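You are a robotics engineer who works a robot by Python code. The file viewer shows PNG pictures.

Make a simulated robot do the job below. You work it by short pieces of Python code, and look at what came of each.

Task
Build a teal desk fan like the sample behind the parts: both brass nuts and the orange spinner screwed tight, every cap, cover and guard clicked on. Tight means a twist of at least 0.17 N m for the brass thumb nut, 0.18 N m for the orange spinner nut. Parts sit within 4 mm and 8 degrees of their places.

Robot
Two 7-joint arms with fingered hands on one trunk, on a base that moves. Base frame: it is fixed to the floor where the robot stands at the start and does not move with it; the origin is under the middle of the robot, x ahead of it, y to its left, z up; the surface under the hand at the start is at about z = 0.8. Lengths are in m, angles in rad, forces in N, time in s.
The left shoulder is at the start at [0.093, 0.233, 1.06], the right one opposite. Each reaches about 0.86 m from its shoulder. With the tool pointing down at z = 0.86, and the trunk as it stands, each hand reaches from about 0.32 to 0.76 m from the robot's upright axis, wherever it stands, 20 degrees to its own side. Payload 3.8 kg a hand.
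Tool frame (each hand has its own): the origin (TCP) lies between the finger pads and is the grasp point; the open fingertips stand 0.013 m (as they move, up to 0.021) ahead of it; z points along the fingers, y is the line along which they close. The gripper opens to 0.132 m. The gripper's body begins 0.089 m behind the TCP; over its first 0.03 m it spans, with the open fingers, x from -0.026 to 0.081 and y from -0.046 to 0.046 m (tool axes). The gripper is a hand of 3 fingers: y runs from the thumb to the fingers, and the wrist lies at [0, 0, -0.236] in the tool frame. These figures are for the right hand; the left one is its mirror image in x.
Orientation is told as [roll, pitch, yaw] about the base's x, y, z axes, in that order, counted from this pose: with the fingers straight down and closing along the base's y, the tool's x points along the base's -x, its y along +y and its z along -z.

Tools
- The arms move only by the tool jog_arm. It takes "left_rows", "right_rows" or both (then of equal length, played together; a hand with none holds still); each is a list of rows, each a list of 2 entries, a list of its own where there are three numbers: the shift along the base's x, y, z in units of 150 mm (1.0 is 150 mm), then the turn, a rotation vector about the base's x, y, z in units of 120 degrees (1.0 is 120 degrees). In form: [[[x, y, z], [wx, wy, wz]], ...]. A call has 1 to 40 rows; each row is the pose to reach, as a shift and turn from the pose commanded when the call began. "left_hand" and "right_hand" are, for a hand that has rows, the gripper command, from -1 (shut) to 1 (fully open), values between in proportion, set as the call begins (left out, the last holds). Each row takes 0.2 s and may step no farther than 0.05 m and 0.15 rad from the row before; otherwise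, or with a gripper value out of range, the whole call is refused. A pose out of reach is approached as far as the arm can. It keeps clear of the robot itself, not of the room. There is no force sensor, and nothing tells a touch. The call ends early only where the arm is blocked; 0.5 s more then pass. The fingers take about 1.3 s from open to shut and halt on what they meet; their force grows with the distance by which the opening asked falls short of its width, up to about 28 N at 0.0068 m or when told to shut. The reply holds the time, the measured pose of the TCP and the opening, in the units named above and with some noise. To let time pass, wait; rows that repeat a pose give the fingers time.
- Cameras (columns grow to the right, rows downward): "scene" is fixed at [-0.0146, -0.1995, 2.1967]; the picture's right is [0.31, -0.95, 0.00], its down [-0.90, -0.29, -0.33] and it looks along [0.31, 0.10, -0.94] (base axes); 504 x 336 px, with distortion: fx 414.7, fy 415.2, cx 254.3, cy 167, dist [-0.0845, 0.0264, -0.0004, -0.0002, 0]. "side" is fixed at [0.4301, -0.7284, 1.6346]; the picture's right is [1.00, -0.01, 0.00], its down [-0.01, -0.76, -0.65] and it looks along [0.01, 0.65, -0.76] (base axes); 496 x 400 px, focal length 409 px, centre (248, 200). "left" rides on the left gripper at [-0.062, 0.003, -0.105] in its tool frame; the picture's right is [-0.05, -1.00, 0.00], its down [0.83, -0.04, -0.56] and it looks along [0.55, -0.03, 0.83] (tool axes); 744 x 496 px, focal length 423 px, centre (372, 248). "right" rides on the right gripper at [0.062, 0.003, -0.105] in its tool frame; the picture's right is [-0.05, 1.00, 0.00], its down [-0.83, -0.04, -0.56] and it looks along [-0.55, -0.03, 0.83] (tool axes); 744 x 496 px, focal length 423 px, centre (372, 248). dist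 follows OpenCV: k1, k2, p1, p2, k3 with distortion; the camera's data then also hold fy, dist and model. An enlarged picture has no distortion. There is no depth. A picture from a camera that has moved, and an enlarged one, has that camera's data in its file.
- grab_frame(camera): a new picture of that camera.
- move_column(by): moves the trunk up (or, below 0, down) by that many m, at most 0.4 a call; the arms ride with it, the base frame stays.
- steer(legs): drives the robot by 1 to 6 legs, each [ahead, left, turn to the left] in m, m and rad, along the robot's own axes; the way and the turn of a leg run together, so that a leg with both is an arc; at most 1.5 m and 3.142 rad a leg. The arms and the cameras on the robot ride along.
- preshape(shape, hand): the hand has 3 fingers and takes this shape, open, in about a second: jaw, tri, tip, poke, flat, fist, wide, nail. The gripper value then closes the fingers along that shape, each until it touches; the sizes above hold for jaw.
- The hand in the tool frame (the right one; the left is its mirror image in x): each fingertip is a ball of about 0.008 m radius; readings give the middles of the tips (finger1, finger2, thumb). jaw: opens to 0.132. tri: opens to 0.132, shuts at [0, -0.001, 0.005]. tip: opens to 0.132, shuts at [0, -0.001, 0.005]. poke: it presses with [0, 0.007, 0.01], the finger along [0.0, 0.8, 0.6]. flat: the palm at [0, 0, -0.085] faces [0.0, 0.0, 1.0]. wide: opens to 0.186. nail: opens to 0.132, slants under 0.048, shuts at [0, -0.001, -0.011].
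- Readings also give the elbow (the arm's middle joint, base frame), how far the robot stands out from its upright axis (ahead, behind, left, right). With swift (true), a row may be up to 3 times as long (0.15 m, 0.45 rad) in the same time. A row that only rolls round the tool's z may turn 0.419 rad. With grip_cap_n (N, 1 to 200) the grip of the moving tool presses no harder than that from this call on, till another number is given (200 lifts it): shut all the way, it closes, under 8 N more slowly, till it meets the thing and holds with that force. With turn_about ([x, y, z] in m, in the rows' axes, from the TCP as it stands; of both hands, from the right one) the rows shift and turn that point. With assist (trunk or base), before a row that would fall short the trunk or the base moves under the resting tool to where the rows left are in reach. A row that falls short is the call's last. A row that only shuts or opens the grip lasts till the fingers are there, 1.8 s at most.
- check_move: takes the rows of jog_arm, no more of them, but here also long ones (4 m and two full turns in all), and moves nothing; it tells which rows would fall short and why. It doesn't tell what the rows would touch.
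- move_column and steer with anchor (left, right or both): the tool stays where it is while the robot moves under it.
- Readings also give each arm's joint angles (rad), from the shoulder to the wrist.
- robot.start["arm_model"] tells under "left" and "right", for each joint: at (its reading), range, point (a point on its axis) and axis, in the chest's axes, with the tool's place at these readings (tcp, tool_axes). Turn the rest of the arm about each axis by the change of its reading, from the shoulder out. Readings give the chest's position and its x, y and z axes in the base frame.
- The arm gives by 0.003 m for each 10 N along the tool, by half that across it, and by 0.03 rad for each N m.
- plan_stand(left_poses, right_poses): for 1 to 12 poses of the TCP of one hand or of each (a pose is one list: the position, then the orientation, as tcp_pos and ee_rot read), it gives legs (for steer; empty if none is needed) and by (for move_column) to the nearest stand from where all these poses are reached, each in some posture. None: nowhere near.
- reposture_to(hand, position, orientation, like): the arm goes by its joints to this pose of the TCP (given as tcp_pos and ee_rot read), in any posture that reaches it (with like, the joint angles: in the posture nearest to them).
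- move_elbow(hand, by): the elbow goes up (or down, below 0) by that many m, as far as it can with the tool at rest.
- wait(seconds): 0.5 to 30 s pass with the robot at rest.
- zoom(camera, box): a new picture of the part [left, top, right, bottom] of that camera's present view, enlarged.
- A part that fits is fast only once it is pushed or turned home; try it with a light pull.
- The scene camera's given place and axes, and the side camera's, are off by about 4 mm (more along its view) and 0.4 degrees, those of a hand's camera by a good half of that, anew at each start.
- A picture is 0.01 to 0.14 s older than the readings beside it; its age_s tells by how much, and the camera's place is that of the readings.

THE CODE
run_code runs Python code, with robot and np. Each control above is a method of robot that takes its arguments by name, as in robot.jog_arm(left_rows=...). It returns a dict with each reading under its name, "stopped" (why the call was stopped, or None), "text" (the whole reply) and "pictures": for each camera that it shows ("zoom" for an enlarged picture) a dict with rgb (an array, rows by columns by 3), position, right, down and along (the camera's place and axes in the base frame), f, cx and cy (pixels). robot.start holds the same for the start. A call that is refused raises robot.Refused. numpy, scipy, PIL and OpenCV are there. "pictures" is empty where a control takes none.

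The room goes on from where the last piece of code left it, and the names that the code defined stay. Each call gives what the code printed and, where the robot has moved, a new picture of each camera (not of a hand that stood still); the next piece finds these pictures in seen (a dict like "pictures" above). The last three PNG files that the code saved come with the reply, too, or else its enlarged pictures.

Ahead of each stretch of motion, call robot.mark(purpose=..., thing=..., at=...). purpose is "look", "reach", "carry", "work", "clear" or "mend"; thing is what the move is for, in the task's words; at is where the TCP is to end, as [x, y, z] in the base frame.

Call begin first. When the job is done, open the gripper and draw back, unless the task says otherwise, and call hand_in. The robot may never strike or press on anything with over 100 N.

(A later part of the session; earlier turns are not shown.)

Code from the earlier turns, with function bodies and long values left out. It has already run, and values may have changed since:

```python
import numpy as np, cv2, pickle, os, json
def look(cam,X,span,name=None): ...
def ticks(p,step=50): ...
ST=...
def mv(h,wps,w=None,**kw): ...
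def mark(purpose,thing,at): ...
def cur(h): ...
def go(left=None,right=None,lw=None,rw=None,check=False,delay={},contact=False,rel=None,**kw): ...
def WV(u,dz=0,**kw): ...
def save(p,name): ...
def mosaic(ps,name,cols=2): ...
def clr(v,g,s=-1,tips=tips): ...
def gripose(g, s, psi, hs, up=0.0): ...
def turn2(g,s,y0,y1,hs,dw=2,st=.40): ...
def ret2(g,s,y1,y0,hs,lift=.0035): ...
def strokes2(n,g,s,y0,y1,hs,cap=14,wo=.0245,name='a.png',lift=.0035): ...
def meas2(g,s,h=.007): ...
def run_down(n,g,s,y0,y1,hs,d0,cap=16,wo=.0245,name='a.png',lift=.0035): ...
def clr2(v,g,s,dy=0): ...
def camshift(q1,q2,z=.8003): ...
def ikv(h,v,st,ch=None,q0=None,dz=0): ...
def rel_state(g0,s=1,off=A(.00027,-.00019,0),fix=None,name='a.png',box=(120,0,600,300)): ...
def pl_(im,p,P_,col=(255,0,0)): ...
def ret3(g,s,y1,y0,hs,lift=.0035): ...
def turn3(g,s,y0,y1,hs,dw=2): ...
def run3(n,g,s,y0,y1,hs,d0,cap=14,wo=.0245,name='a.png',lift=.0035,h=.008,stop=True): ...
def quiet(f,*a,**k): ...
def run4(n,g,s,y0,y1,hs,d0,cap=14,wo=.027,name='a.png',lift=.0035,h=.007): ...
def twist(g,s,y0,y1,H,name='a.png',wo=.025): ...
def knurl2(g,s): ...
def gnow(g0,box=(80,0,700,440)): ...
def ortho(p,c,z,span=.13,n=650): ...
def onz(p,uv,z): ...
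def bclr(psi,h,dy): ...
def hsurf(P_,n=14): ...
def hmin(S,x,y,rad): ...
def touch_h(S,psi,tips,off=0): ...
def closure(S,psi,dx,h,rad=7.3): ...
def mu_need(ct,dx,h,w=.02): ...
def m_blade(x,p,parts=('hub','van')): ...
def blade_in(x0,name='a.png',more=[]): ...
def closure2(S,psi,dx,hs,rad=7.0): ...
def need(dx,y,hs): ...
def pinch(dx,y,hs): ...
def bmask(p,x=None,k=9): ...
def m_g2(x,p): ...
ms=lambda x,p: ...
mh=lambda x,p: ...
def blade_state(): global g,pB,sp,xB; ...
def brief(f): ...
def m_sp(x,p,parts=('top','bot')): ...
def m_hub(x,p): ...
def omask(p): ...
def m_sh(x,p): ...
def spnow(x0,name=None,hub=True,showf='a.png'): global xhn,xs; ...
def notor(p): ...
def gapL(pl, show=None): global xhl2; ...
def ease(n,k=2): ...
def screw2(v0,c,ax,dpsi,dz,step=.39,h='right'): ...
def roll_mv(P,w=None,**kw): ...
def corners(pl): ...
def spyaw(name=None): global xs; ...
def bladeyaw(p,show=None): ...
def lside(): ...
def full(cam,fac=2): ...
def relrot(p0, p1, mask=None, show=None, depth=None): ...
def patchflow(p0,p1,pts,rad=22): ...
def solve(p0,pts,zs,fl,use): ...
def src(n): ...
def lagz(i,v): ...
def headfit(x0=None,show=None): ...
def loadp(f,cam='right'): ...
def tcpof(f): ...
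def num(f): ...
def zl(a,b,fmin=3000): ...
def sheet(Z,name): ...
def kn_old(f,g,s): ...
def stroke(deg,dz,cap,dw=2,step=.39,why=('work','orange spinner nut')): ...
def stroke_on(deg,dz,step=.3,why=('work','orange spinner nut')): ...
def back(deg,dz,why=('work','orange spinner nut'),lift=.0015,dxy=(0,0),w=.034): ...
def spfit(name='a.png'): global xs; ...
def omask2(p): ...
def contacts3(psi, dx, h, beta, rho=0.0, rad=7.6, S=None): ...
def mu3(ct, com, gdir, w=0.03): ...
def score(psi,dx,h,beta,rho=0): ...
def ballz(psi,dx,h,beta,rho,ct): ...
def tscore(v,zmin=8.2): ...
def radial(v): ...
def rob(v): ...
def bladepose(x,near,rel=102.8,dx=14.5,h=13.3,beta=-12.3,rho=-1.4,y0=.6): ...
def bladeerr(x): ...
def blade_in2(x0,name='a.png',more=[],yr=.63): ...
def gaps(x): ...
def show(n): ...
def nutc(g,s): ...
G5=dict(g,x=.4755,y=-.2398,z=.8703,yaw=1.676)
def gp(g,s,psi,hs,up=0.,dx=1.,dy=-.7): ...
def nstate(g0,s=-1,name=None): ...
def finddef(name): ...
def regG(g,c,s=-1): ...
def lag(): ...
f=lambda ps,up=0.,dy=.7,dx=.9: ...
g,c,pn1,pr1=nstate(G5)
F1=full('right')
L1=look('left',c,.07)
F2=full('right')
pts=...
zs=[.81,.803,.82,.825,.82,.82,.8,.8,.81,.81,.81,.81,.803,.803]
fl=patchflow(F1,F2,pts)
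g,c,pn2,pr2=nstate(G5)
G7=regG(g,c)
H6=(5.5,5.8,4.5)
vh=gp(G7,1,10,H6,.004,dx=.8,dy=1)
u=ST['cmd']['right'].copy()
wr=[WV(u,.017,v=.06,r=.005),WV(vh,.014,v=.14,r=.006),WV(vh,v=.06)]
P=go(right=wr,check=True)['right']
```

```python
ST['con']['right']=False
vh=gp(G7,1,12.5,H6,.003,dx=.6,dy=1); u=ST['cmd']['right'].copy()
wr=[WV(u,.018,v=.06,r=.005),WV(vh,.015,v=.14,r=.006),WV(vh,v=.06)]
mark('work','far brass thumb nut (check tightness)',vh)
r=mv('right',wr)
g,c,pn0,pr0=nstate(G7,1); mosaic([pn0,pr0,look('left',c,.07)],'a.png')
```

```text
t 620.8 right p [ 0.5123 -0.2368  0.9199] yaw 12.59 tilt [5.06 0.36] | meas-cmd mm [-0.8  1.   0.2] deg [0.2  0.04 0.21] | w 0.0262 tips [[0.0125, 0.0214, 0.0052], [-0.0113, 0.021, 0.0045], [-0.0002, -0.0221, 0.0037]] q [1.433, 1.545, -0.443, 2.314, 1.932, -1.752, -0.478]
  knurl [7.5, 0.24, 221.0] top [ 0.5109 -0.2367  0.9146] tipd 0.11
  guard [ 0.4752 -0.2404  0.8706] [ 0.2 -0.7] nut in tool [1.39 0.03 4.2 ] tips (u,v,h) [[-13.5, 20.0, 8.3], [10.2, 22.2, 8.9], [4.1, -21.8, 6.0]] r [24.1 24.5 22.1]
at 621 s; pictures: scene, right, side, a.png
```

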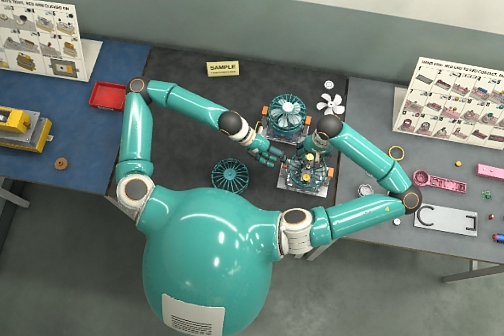

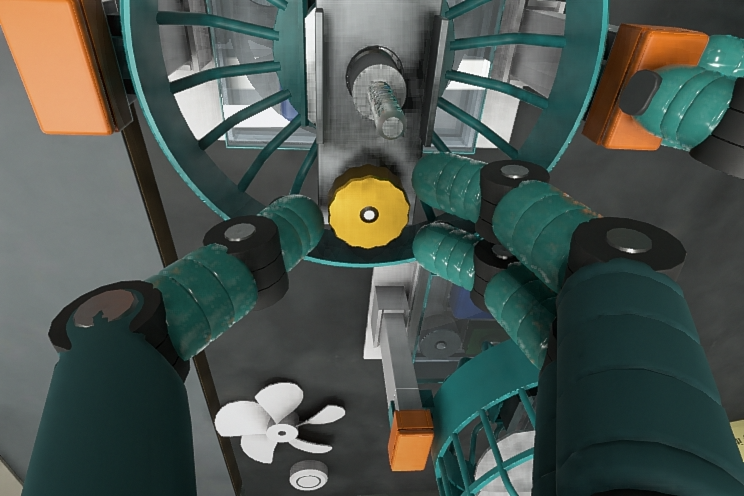

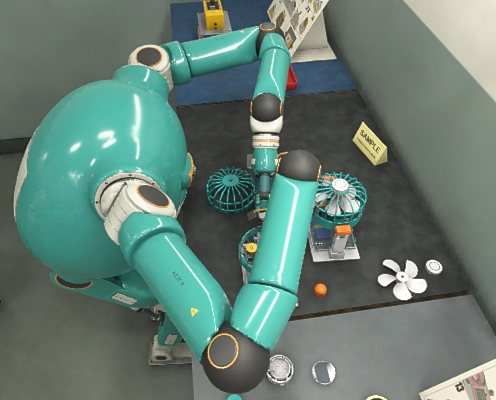

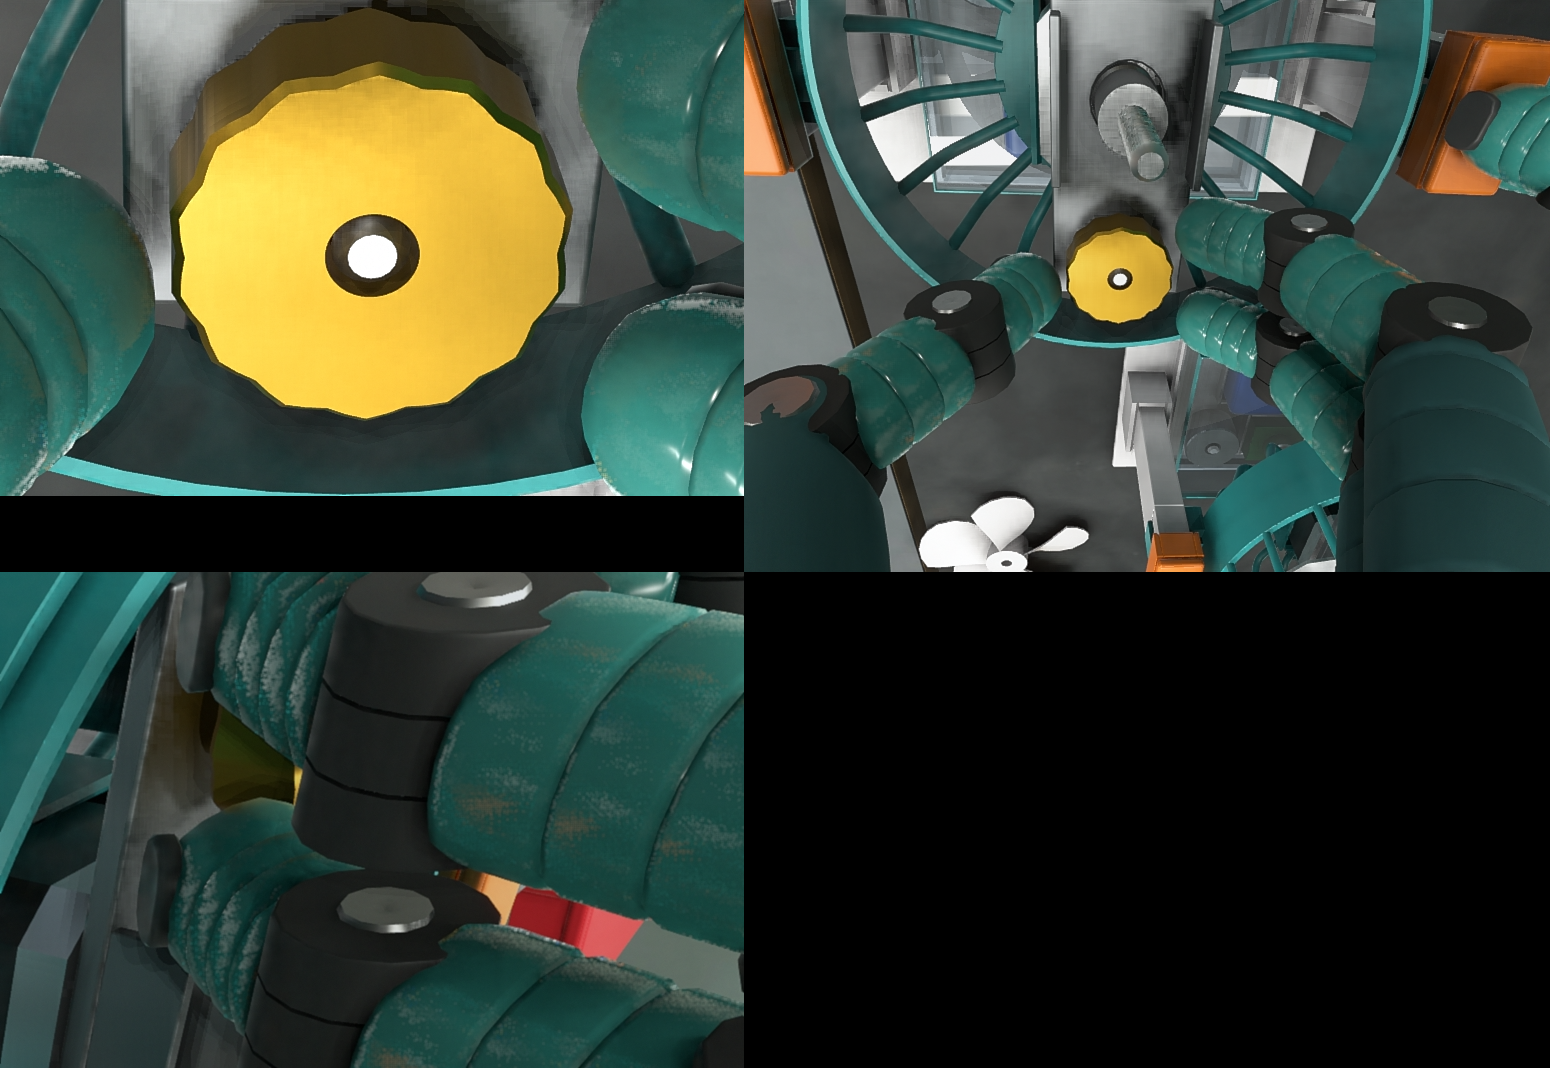

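```python
G8=regG(dict(g,rx=g['rx']*.5,ry=g['ry']*.5),c,1); print(ST['cmd']['right']-cur('right'))
f=lambda ps,up=0.,dy=.7,dx=1.: gp(G8,1,ps,H6,up,dx=dx,dy=dy)
r=mv('right',np.array([f(12.3,.0012),f(12.3)]),contact='right'); lag()
g,c,pn0,pr0=nstate(G7,1)
r=mv('right',np.array([f(12.3)]*2+[f(9.5),f(5.5),f(3)]),.006,grip_cap_n=200,contact='right')
lag(); g,c,pn1,pr1=nstate(G7,1); F1=full('right'); L1=look('left',c,.07)
mosaic([pn0,pn1,L1],'a.png'); save(ticks(F1,100),'b.png')
```

```text
[0. 0. 0. 0. 0. 0.]
t 621.5 right p [ 0.5125 -0.2378  0.9174] yaw 12.32 tilt [5.23 0.13] | meas-cmd mm [ 0.4 -0.3  0.3] deg [0.   0.19 0.14] | w 0.0262 tips [[0.0125, 0.0214, 0.0052], [-0.0113, 0.021, 0.0045], [-0.0002, -0.0221, 0.0037]] q [1.415, 1.557, -0.436, 2.323, 1.925, -1.737, -0.482]
  lag deg [0.05, 0.05, 0.01] []
  knurl [7.4, 0.22, 201.0] top [ 0.5111 -0.2363  0.9148] tipd 0.21
  guard [ 0.4752 -0.24    0.8709] [ 0.3 -0.5] nut in tool [1.05 1.37 4.2 ] tips (u,v,h) [[-13.6, 18.7, 5.4], [10.1, 20.8, 6.3], [3.8, -23.2, 3.3]] r [23.1 23.1 23.5]
t 623.2 right p [ 0.5124 -0.2378  0.9166] yaw 3.40 tilt [ 5.   -0.65] | meas-cmd mm [ 0.5 -0.1 -0.5] deg [ 0.39 -0.04  0.16] | w 0.0155 tips [[0.0122, 0.0174, 0.0059], [-0.0125, 0.0137, 0.0045], [0.0002, -0.0146, 0.0035]] q [1.426, 1.567, -0.449, 2.335, 1.916, -1.724, -0.321]
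  lag deg [0.35, 0.34, 0.39] []
  knurl [6.2, 0.23, 114.0] top [ 0.5108 -0.2352  0.915 ] tipd 0.23
  guard [ 0.4754 -0.2388  0.8706] [ 0.  -1.3] nut in tool [1.46 2.39 4.2 ] tips (u,v,h) [[-10.0, 15.6, 3.6], [14.5, 10.6, 4.5], [0.5, -17.0, 3.1]] r [18.5 18.  17. ]
at 623 s; pictures: scene, right, side, a.png, b.png
```

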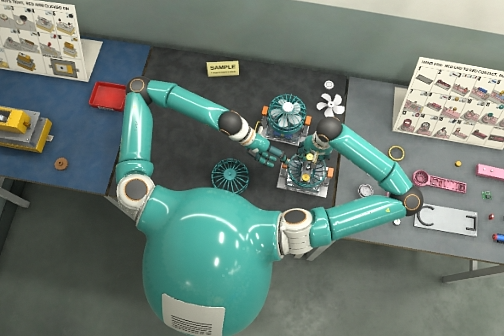

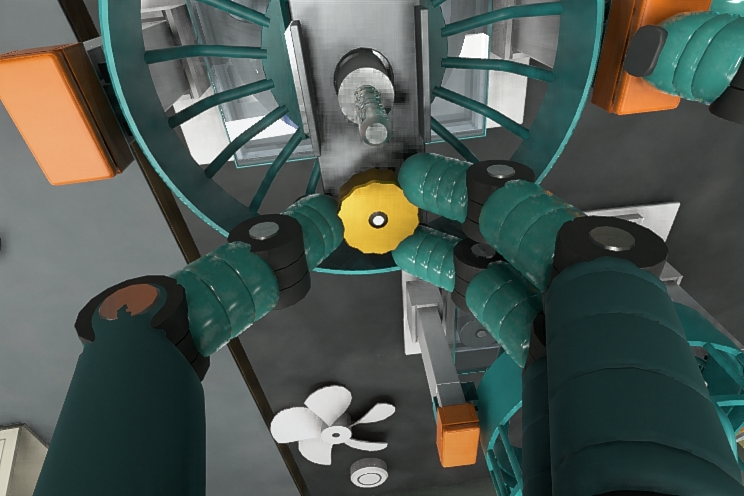

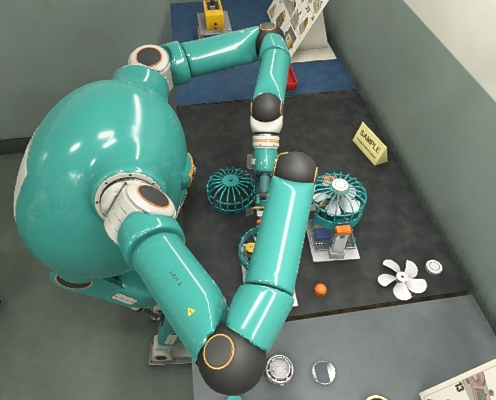

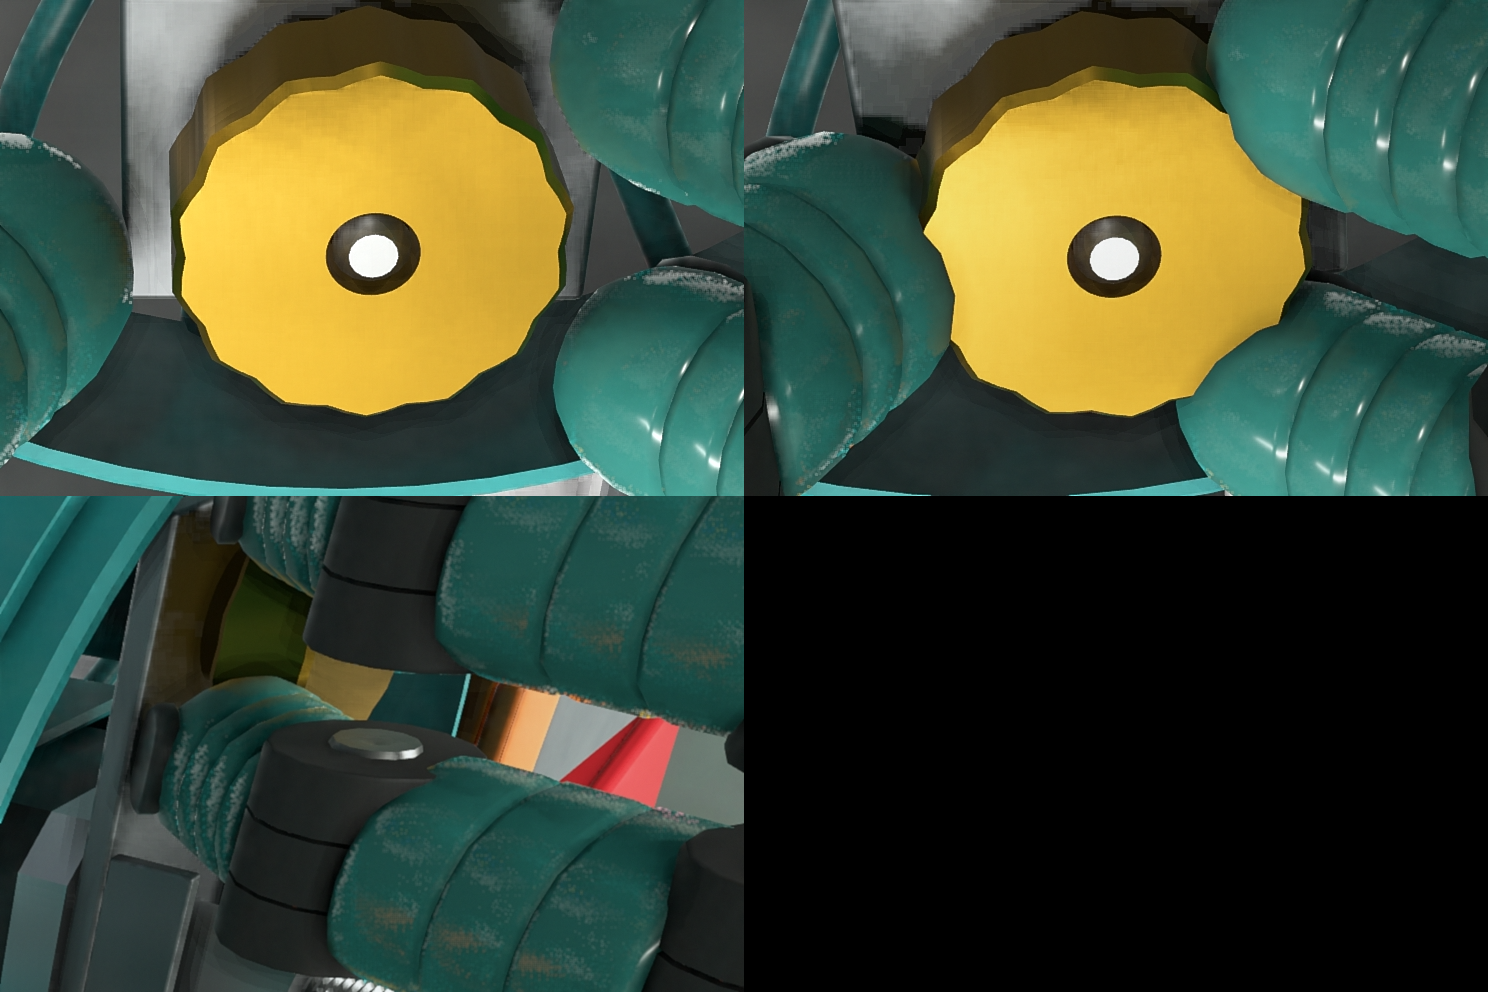

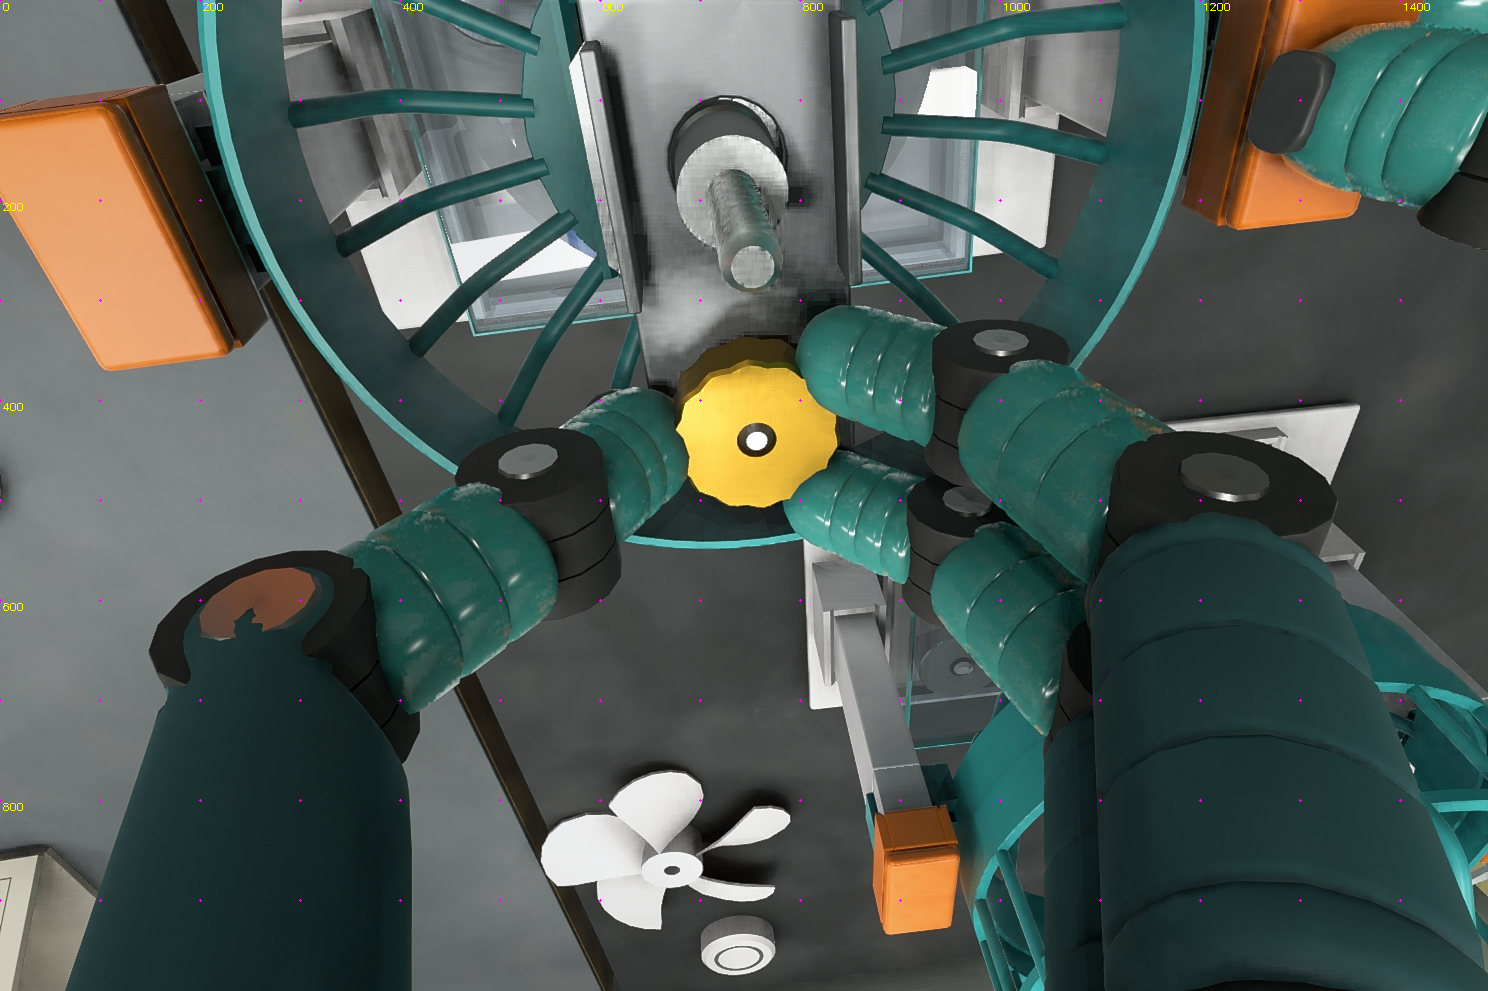

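```python
u=ST['cmd']['right'].copy()
r=mv('right',u[None],.024,contact='right'); lag()
F2=full('right')
pts=[(672,870),(738,957),(785,820),(660,925),(613,805),(812,705),(886,930),(955,850),(962,667),(1355,408),(1283,435),(1360,552),(45,852),(1410,695),(1440,805)]
zs=[.815,.81,.81,.81,.81,.803,.9125,.9125,.82,.803,.806,.82,.82,.95,.95]
fl=patchflow(F1,F2,pts)
for p_,f_ in zip(pts,fl): print(p_,f_.round(2))
solve(F1,pts,zs,fl,(fl[:,2]>.95))
g,c,pn2,pr2=nstate(G7,1); mosaic([pn1,pn2,L1,look('left',c,.07)],'a.png')
```

```text
t 624.2 right p [ 0.5129 -0.2366  0.9171] yaw 3.20 tilt [ 5.08 -0.75] | meas-cmd mm [0.9 1.1 0. ] deg [0.18 0.05 0.07] | w 0.0214 tips [[0.0119, 0.0209, 0.0061], [-0.0117, 0.0174, 0.0051], [-0.0002, -0.0194, 0.004]] q [1.428, 1.566, -0.45, 2.334, 1.916, -1.726, -0.316]
  lag deg [0.18, 0.07, 0.18] []
(672, 870) [ 0.81 -1.11  1.  ]
(738, 957) [ 1.27 -1.06  1.  ]
(785, 820) [ 0.7  -1.45  1.  ]
(660, 925) [ 1.06 -0.92  1.  ]
(613, 805) [ 0.38 -1.04  1.  ]
(812, 705) [-0.02 -1.82  1.  ]
(886, 930) [-0.18 -2.84  1.  ]
(955, 850) [-0.71 -3.31  1.  ]
(962, 667) [ 0.1  -2.47  0.5 ]
(1355, 408) [-0.68 -4.36  1.  ]
(1283, 435) [ 5.33 -4.72  0.95]
(1360, 552) [ 0.45 -3.57  0.74]
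(45, 852) [1.31 0.67 1.  ]
(1410, 695) [ 1.27 -4.93  0.87]
(1440, 805) [ 2.11 -6.16  0.95]
shift mm [-0.59  0.59 -0.31] rot deg (tool) [-0.047  0.008  0.227] sd [0.013 0.015 0.013] rms 0.37 -> twist Nm 0.132
  knurl [7.2, 0.24, 194.0] top [ 0.5115 -0.2347  0.9144] tipd 0.22
  guard [ 0.4754 -0.2385  0.8706] [ 0.1 -0.3] nut in tool [1.36 1.68 4.2 ] tips (u,v,h) [[-9.6, 19.8, 4.6], [13.8, 15.1, 5.6], [0.5, -21.1, 3.4]] r [22.  20.4 21.1]
at 624 s; pictures: scene, right, side, a.png
```

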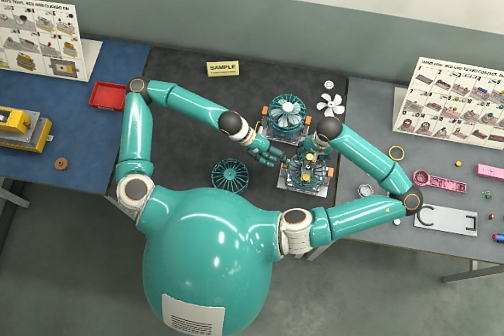

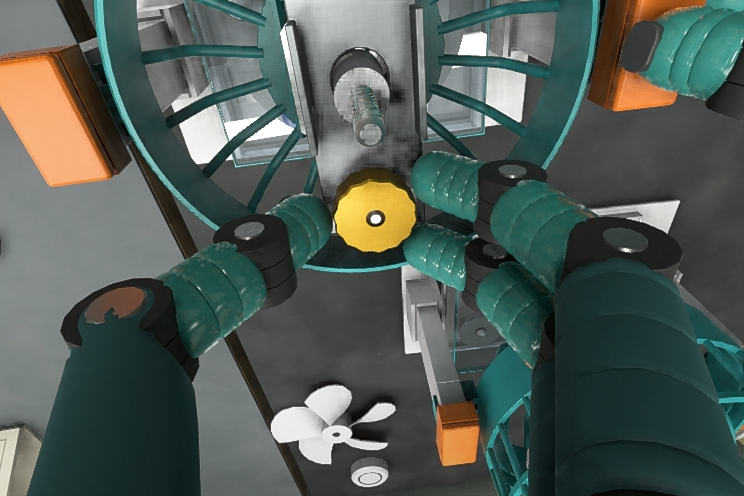

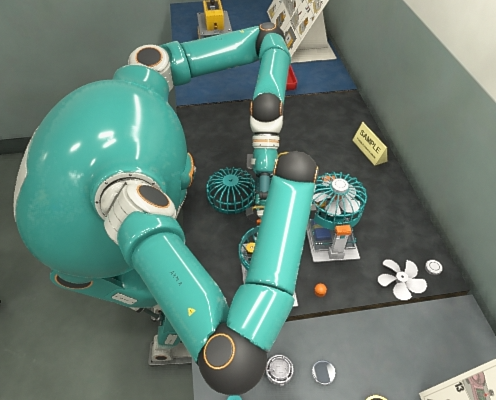

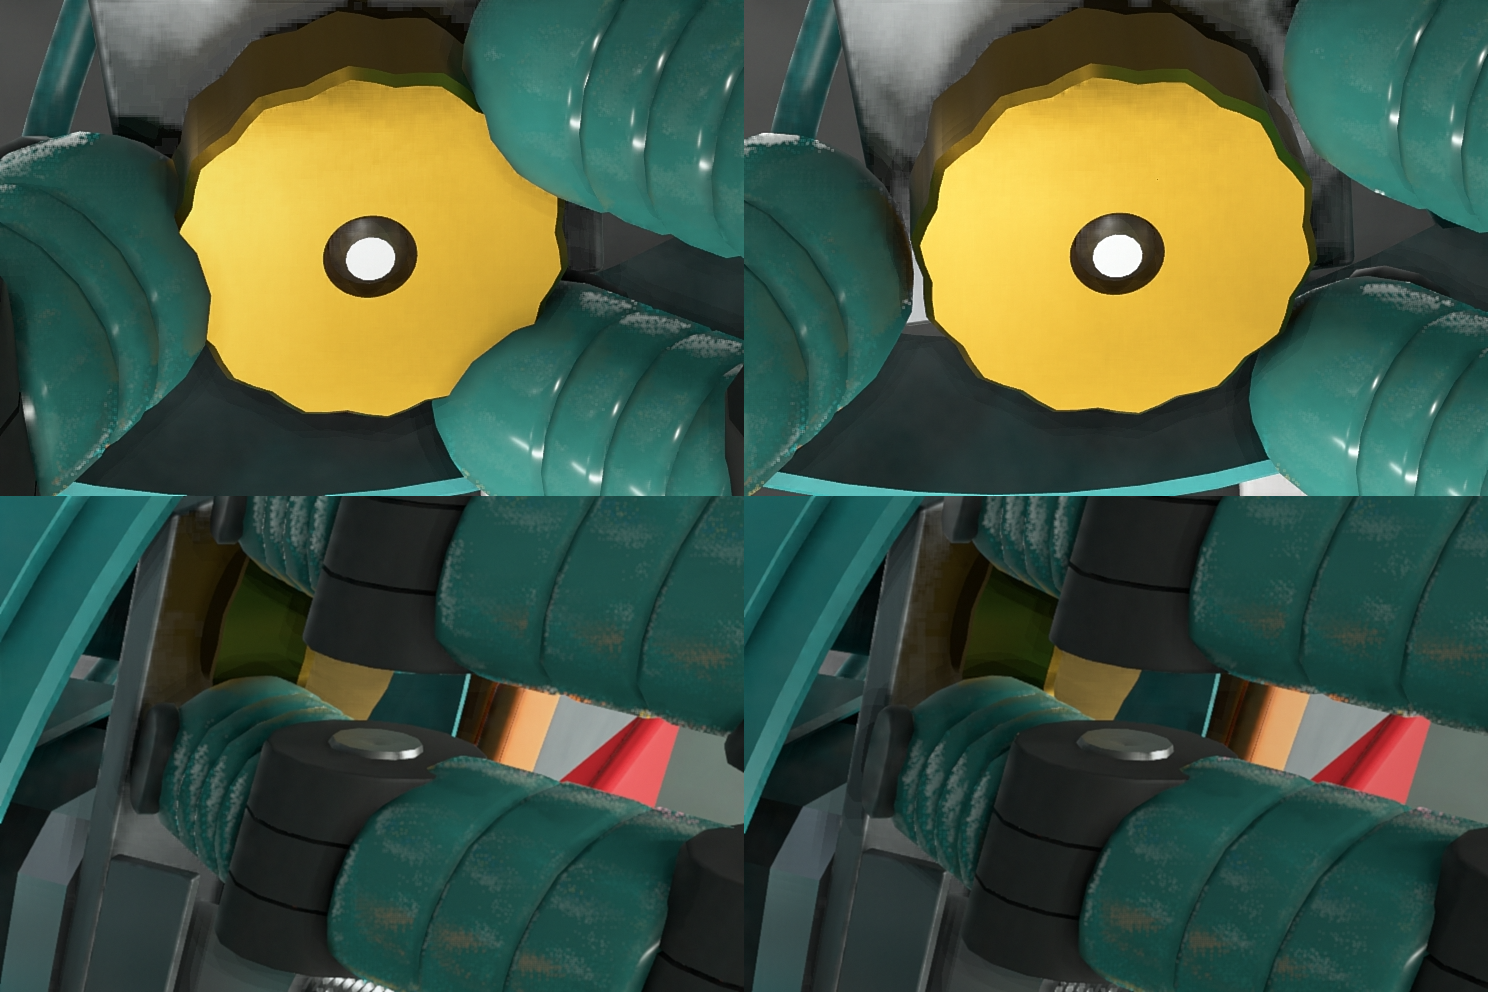

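```python
f=lambda ps,up=0.,dy=.4,dx=-.4: gp(G8,1,ps,(5.8,5.8,4.6),up,dx=dx,dy=dy)
for ps in (10,9,0,-1): print(ps,clr2(f(ps),G8,1).round(1).tolist(),clr2(f(ps),G8,1,.005).round(1).min(0))
r=mv('right',np.array([f(5,.0005),f(9.5)]),.025,contact='right'); lag()
g,c,pn0,pr0=nstate(G7,1)
r=mv('right',np.array([f(9.5)]*2+[f(6.5),f(2),f(-1)]),.006,grip_cap_n=200,contact='right')
lag(); g,c,pn1,pr1=nstate(G7,1); F1=full('right'); L1=look('left',c,.07)
mosaic([pn0,pn1,L1],'a.png'); save(ticks(F1,100),'b.png')
```

```text
10 [[-0.1, 21.5], [23.7, 3.4], [14.2, 7.0]] [0.1 1.6]
9 [[0.1, 21.1], [23.9, 3.2], [13.8, 7.2]] [0.5 1.3]
0 [[2.3, 17.7], [26.2, 1.2], [10.9, 9.7]] [ 3.9 -1.1]
-1 [[2.6, 17.3], [26.4, 1.0], [10.6, 10.0]] [ 4.3 -1.2]
t 625.1 right p [ 0.5114 -0.2375  0.9173] yaw 9.53 tilt [5.33 0.6 ] | meas-cmd mm [0.7 0.  0.1] deg [0.01 0.31 0.13] | w 0.0233 tips [[0.0121, 0.0209, 0.0053], [-0.0121, 0.0202, 0.0045], [0.0002, -0.0214, 0.0041]] q [1.421, 1.553, -0.44, 2.321, 1.932, -1.74, -0.429]
  lag deg [0.01, 0.04, 0.02] []
  knurl [7.2, 0.24, 195.0] top [ 0.5119 -0.236   0.914 ] tipd 0.2
  guard [ 0.4758 -0.2398  0.8705] [0.2 0.3] nut in tool [-0.76  1.04  4.2 ] tips (u,v,h) [[-14.1, 19.1, 6.2], [10.1, 19.8, 7.1], [0.4, -22.4, 3.7]] r [23.7 22.2 22.4]
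t 627.2 right p [ 0.5105 -0.2369  0.916 ] yaw -0.58 tilt [ 5.07 -0.21] | meas-cmd mm [-0.   0.5 -1.3] deg [ 0.4  -0.02  0.24] | w 0.0171 tips [[0.0126, 0.0151, 0.004], [-0.0121, 0.0163, 0.0033], [0.0, -0.0165, 0.0022]] q [1.428, 1.571, -0.452, 2.337, 1.925, -1.723, -0.251]
  lag deg [0.37, 0.39, 0.41] []
  knurl [2.5, 0.24, 112.0] top [ 0.511  -0.2344  0.914 ] tipd 0.23
  guard [ 0.4753 -0.238   0.87  ] [ 0.2 -0.6] nut in tool [-0.52  2.19  4.2 ] tips (u,v,h) [[-11.5, 14.3, 5.7], [13.1, 12.6, 6.3], [-2.7, -18.6, 4.7]] r [18.4 18.2 18.8]
at 627 s; pictures: scene, right, side, a.png, b.png
```

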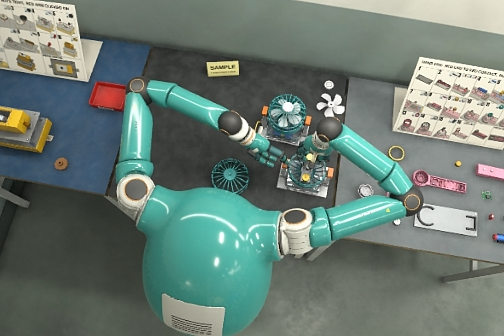

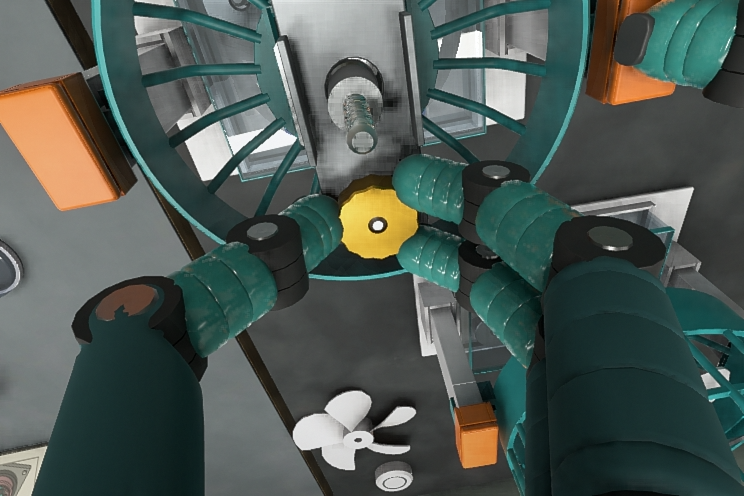

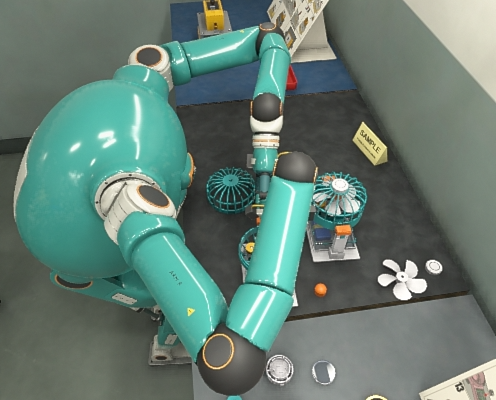

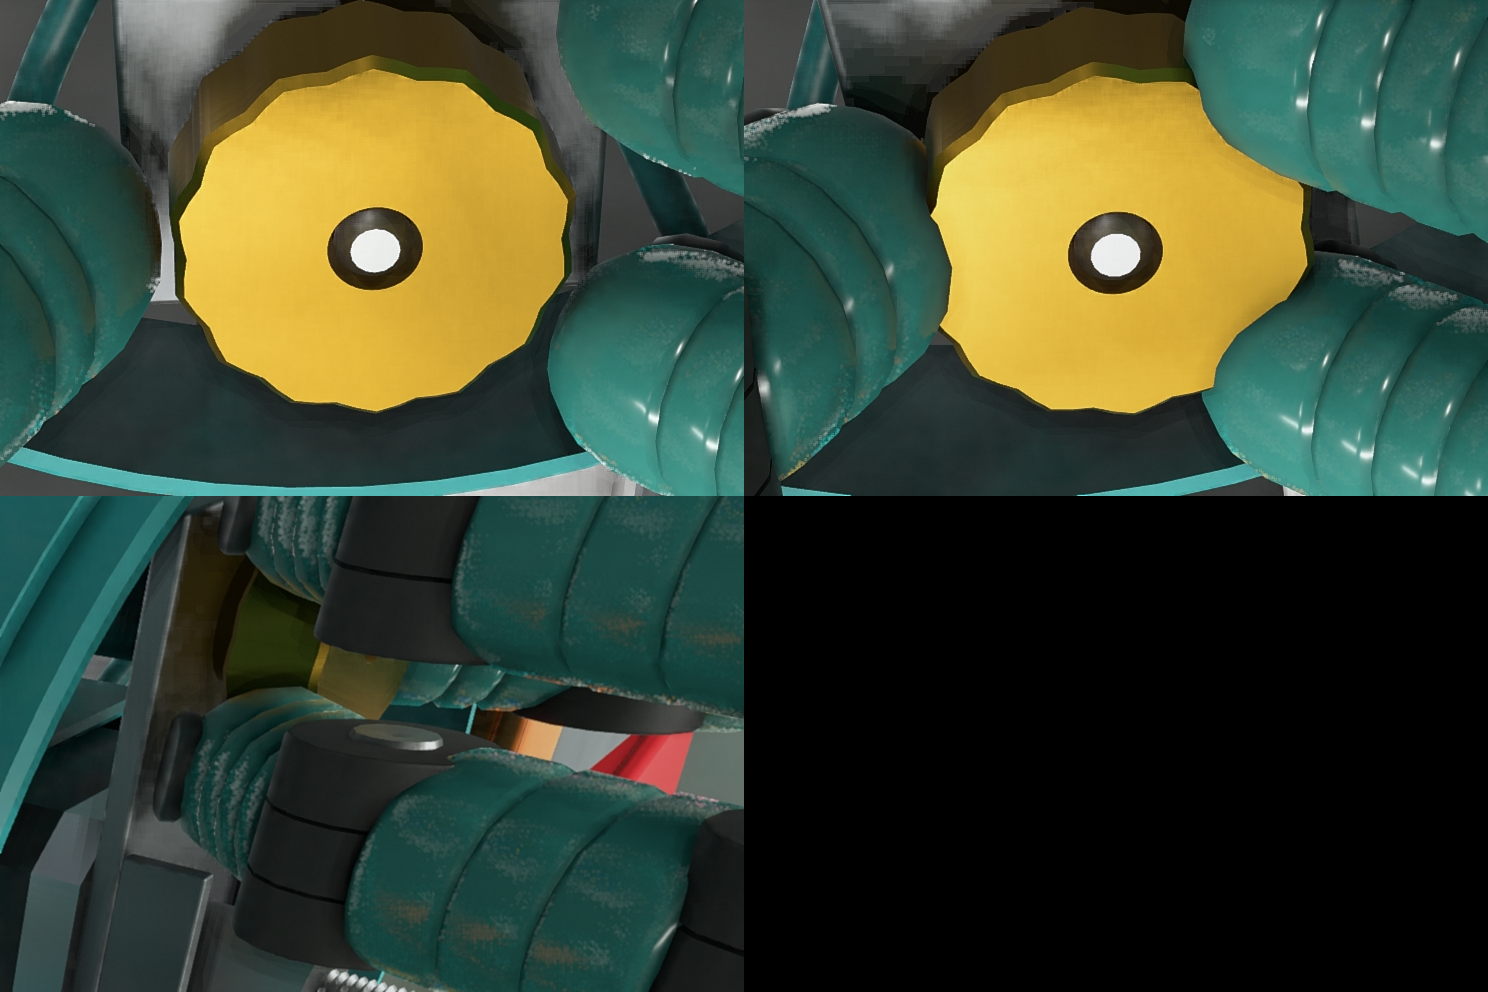

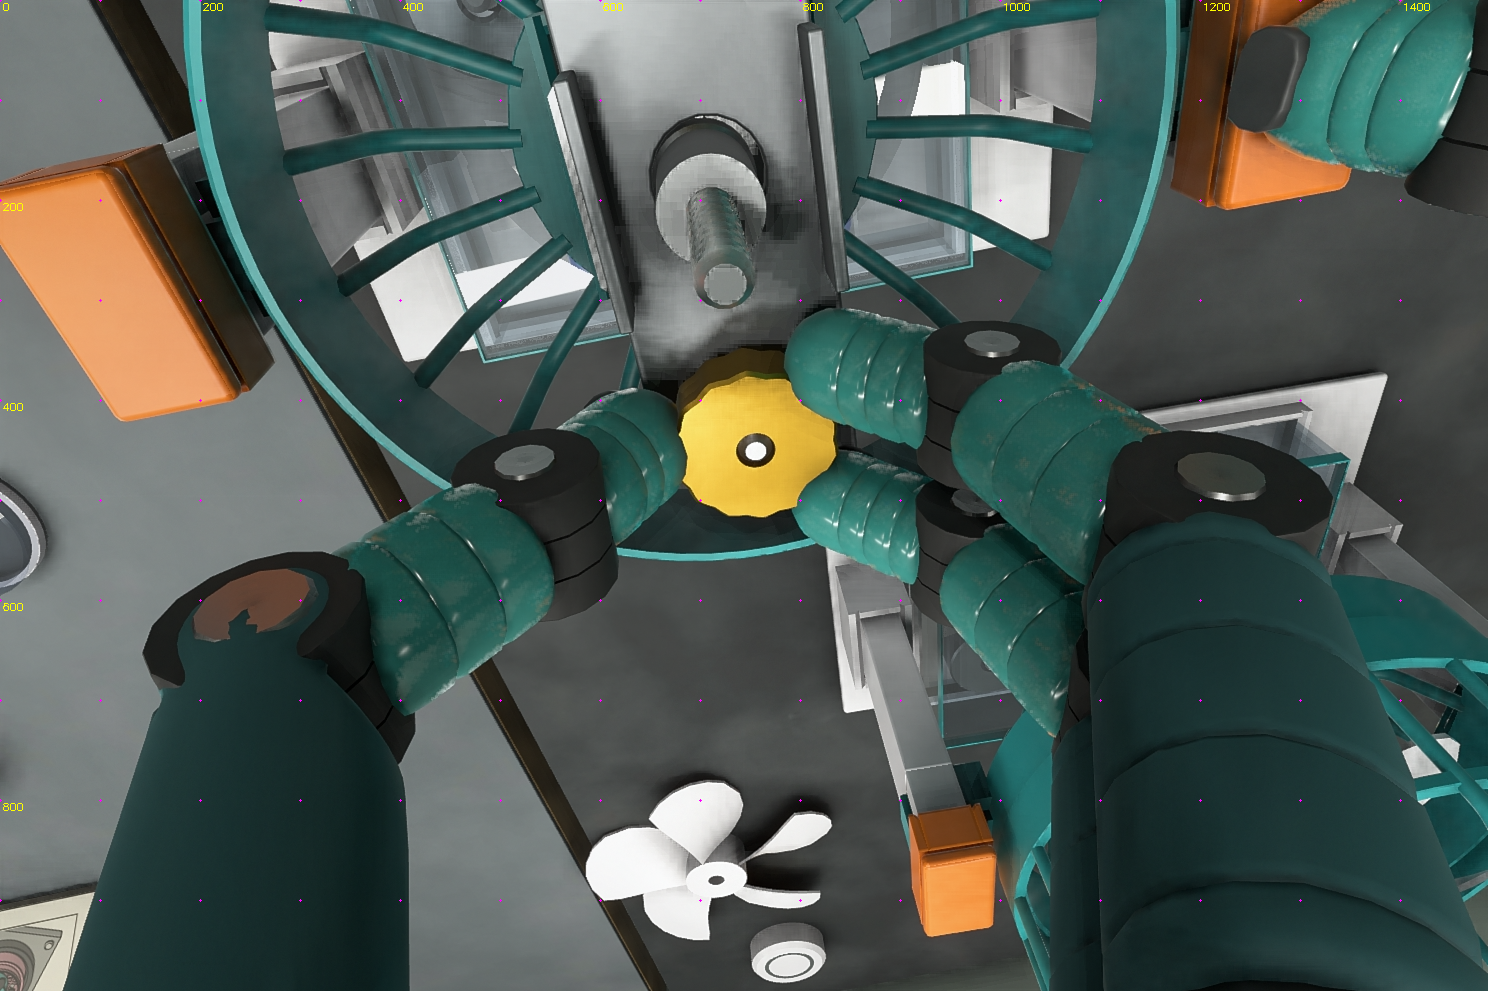

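```python
u=ST['cmd']['right'].copy()
r=mv('right',u[None],.0235,contact='right'); lag()
F2=full('right')
pts=[(716,880),(788,963),(828,824),(707,937),(652,822),(847,710),(928,932),(992,846),(1384,376),(1308,410),(1400,530),(48,945),(28,520),(1458,742)]
zs=[.815,.81,.81,.81,.81,.803,.9125,.9125,.803,.806,.82,.85,.8,.93]
fl=patchflow(F1,F2,pts)
for p_,f_ in zip(pts,fl): print(p_,f_.round(2))
solve(F1,pts,zs,fl,(fl[:,2]>.96))
g,c,pn2,pr2=nstate(G7,1); mosaic([pn1,pn2],'a.png')
```

```text
t 627.9 right p [ 0.5106 -0.237   0.9167] yaw -0.81 tilt [ 5.09 -0.33] | meas-cmd mm [ 0.1  0.4 -0.6] deg [0.18 0.   0.12] | w 0.0218 tips [[0.0121, 0.0175, 0.0048], [-0.0122, 0.0183, 0.0054], [0.0008, -0.0194, 0.0042]] q [1.428, 1.569, -0.452, 2.335, 1.925, -1.723, -0.246]
  lag deg [0.2, 0.08, 0.18] []
(716, 880) [ 0.6  -1.89  1.  ]
(788, 963) [ 0.99 -2.03  1.  ]
(828, 824) [ 0.34 -2.18  1.  ]
(707, 937) [ 0.84 -1.85  1.  ]
(652, 822) [ 0.24 -1.7   1.  ]
(847, 710) [-0.32 -2.46  1.  ]
(928, 932) [-0.41 -3.74  1.  ]
(992, 846) [-1.06 -4.1   1.  ]
(1384, 376) [-1.59 -4.58  1.  ]
(1308, 410) [-1.6  -4.42  1.  ]
(1400, 530) [-1.1  -4.77  1.  ]
(48, 945) [-4.67 -0.63  0.68]
(28, 520) [-0.32  0.68  1.  ]
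(1458, 742) [-1.54 -5.85  1.  ]
shift mm [-0.45  0.51 -0.39] rot deg (tool) [-0.084 -0.049  0.202] sd [0.013 0.014 0.013] rms 0.74 -> twist Nm 0.117
  knurl [3.4, 0.24, 178.0] top [ 0.5111 -0.2349  0.9137] tipd 0.22
  guard [ 0.4751 -0.2387  0.8702] [-0.2 -0. ] nut in tool [-0.43  1.76  4.2 ] tips (u,v,h) [[-10.6, 17.1, 6.0], [13.7, 15.1, 5.6], [-3.7, -20.8, 3.3]] r [20.1 20.3 21.1]
at 628 s; pictures: scene, right, side, a.png
```

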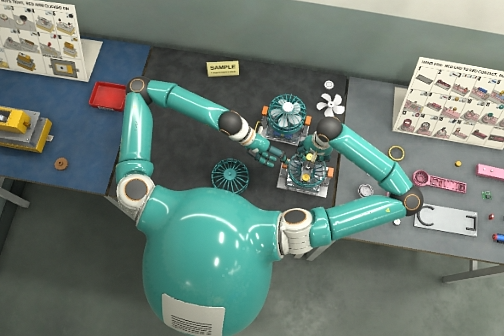

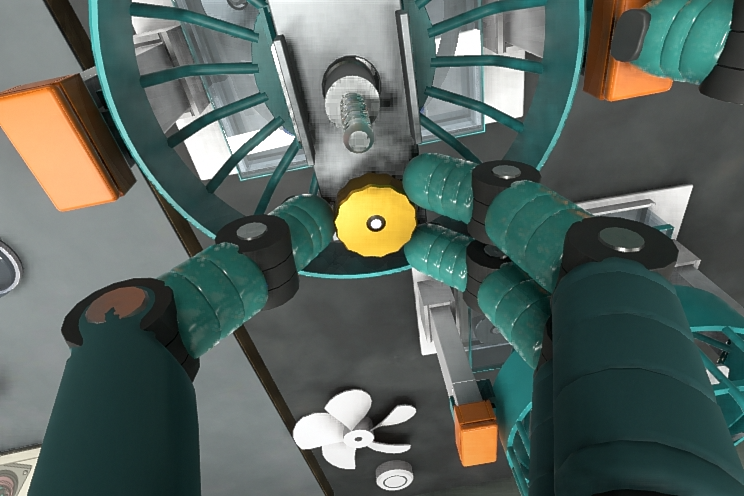

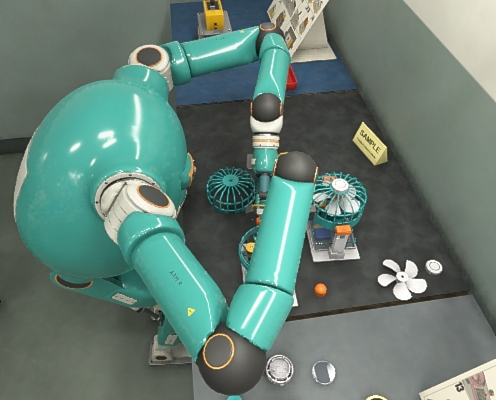

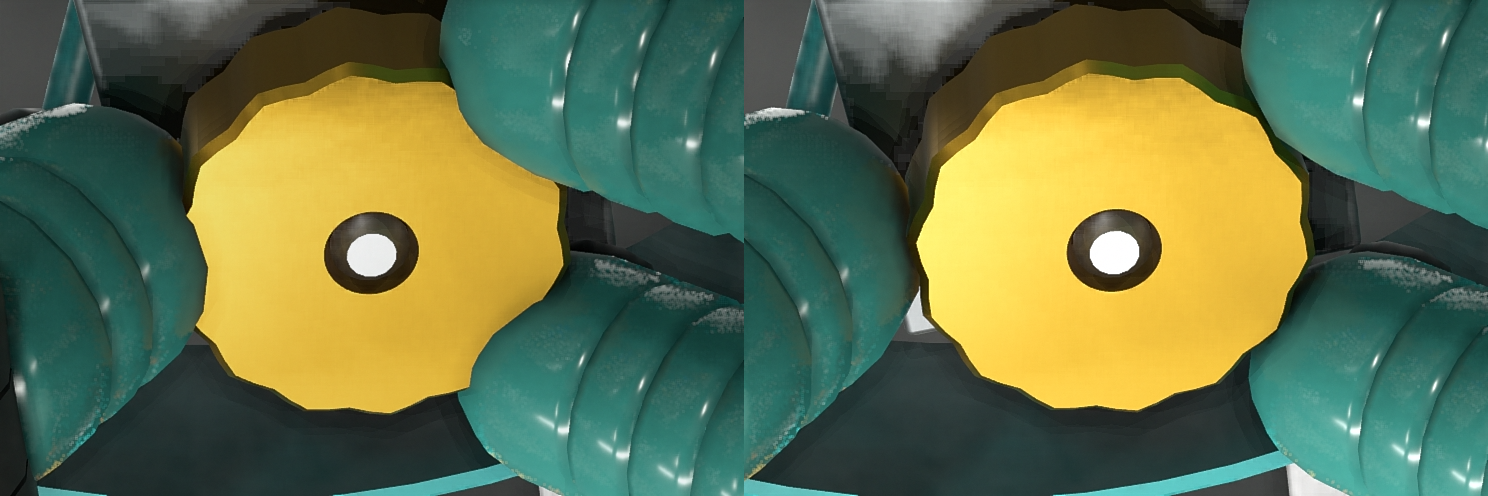

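```python
f=lambda ps,up=0.,dy=.6,dx=-.4: gp(G8,1,ps,(5.6,5.6,4.4),up,dx=dx,dy=dy)
r=mv('right',np.array([f(2.5,.0005),f(7,.0005),f(9.8)]),.025,contact='right'); lag()
g,c,pn0,pr0=nstate(G7,1)
r=mv('right',np.array([f(9.8)]*2+[f(6.5),f(1.5),f(-1.5)]),.006,grip_cap_n=200,contact='right')
lag(); g,c,pn1,pr1=nstate(G7,1); F1=full('right'); L1=look('left',c,.07)
mosaic([pn0,pn1,L1],'a.png')
```

```text
t 628.9 right p [ 0.5116 -0.2374  0.9168] yaw 9.48 tilt [5.15 0.4 ] | meas-cmd mm [ 0.9  0.4 -0.2] deg [-0.34  0.13 -0.09] | w 0.0242 tips [[0.012, 0.0189, 0.0041], [-0.012, 0.0195, 0.005], [0.0001, -0.0204, 0.0038]] q [1.417, 1.55, -0.436, 2.323, 1.927, -1.744, -0.426]
  lag deg [-0.35, -0.31, -0.34] []
  knurl [3.7, 0.24, 175.0] top [ 0.5117 -0.2358  0.9146] tipd 0.21
  guard [ 0.476  -0.2395  0.8708] [ 0.4 -0.4] nut in tool [-0.43  1.19  4.2 ] tips (u,v,h) [[-13.5, 16.9, 6.0], [10.5, 19.0, 5.1], [0.8, -21.5, 3.0]] r [21.6 21.7 21.6]
t 630.7 right p [ 0.5104 -0.2376  0.9165] yaw -1.15 tilt [ 5.21 -0.42] | meas-cmd mm [-0.1  0.1 -0.5] deg [0.34 0.13 0.07] | w 0.018 tips [[0.0124, 0.0151, 0.0038], [-0.0121, 0.0155, 0.0042], [0.0, -0.0158, 0.0033]] q [1.419, 1.573, -0.443, 2.339, 1.923, -1.719, -0.243]
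  lag deg [0.3, 0.32, 0.34] []
  knurl [0.9, 0.24, 114.0] top [ 0.5109 -0.2352  0.9151] tipd 0.21
  guard [ 0.4757 -0.2387  0.8707] [-0.2 -1.3] nut in tool [-0.57  2.05  4.2 ] tips (u,v,h) [[-11.2, 14.5, 5.5], [13.1, 11.8, 4.7], [-2.8, -17.6, 2.9]] r [18.3 17.7 17.9]
at 631 s; pictures: scene, right, side, a.png
```

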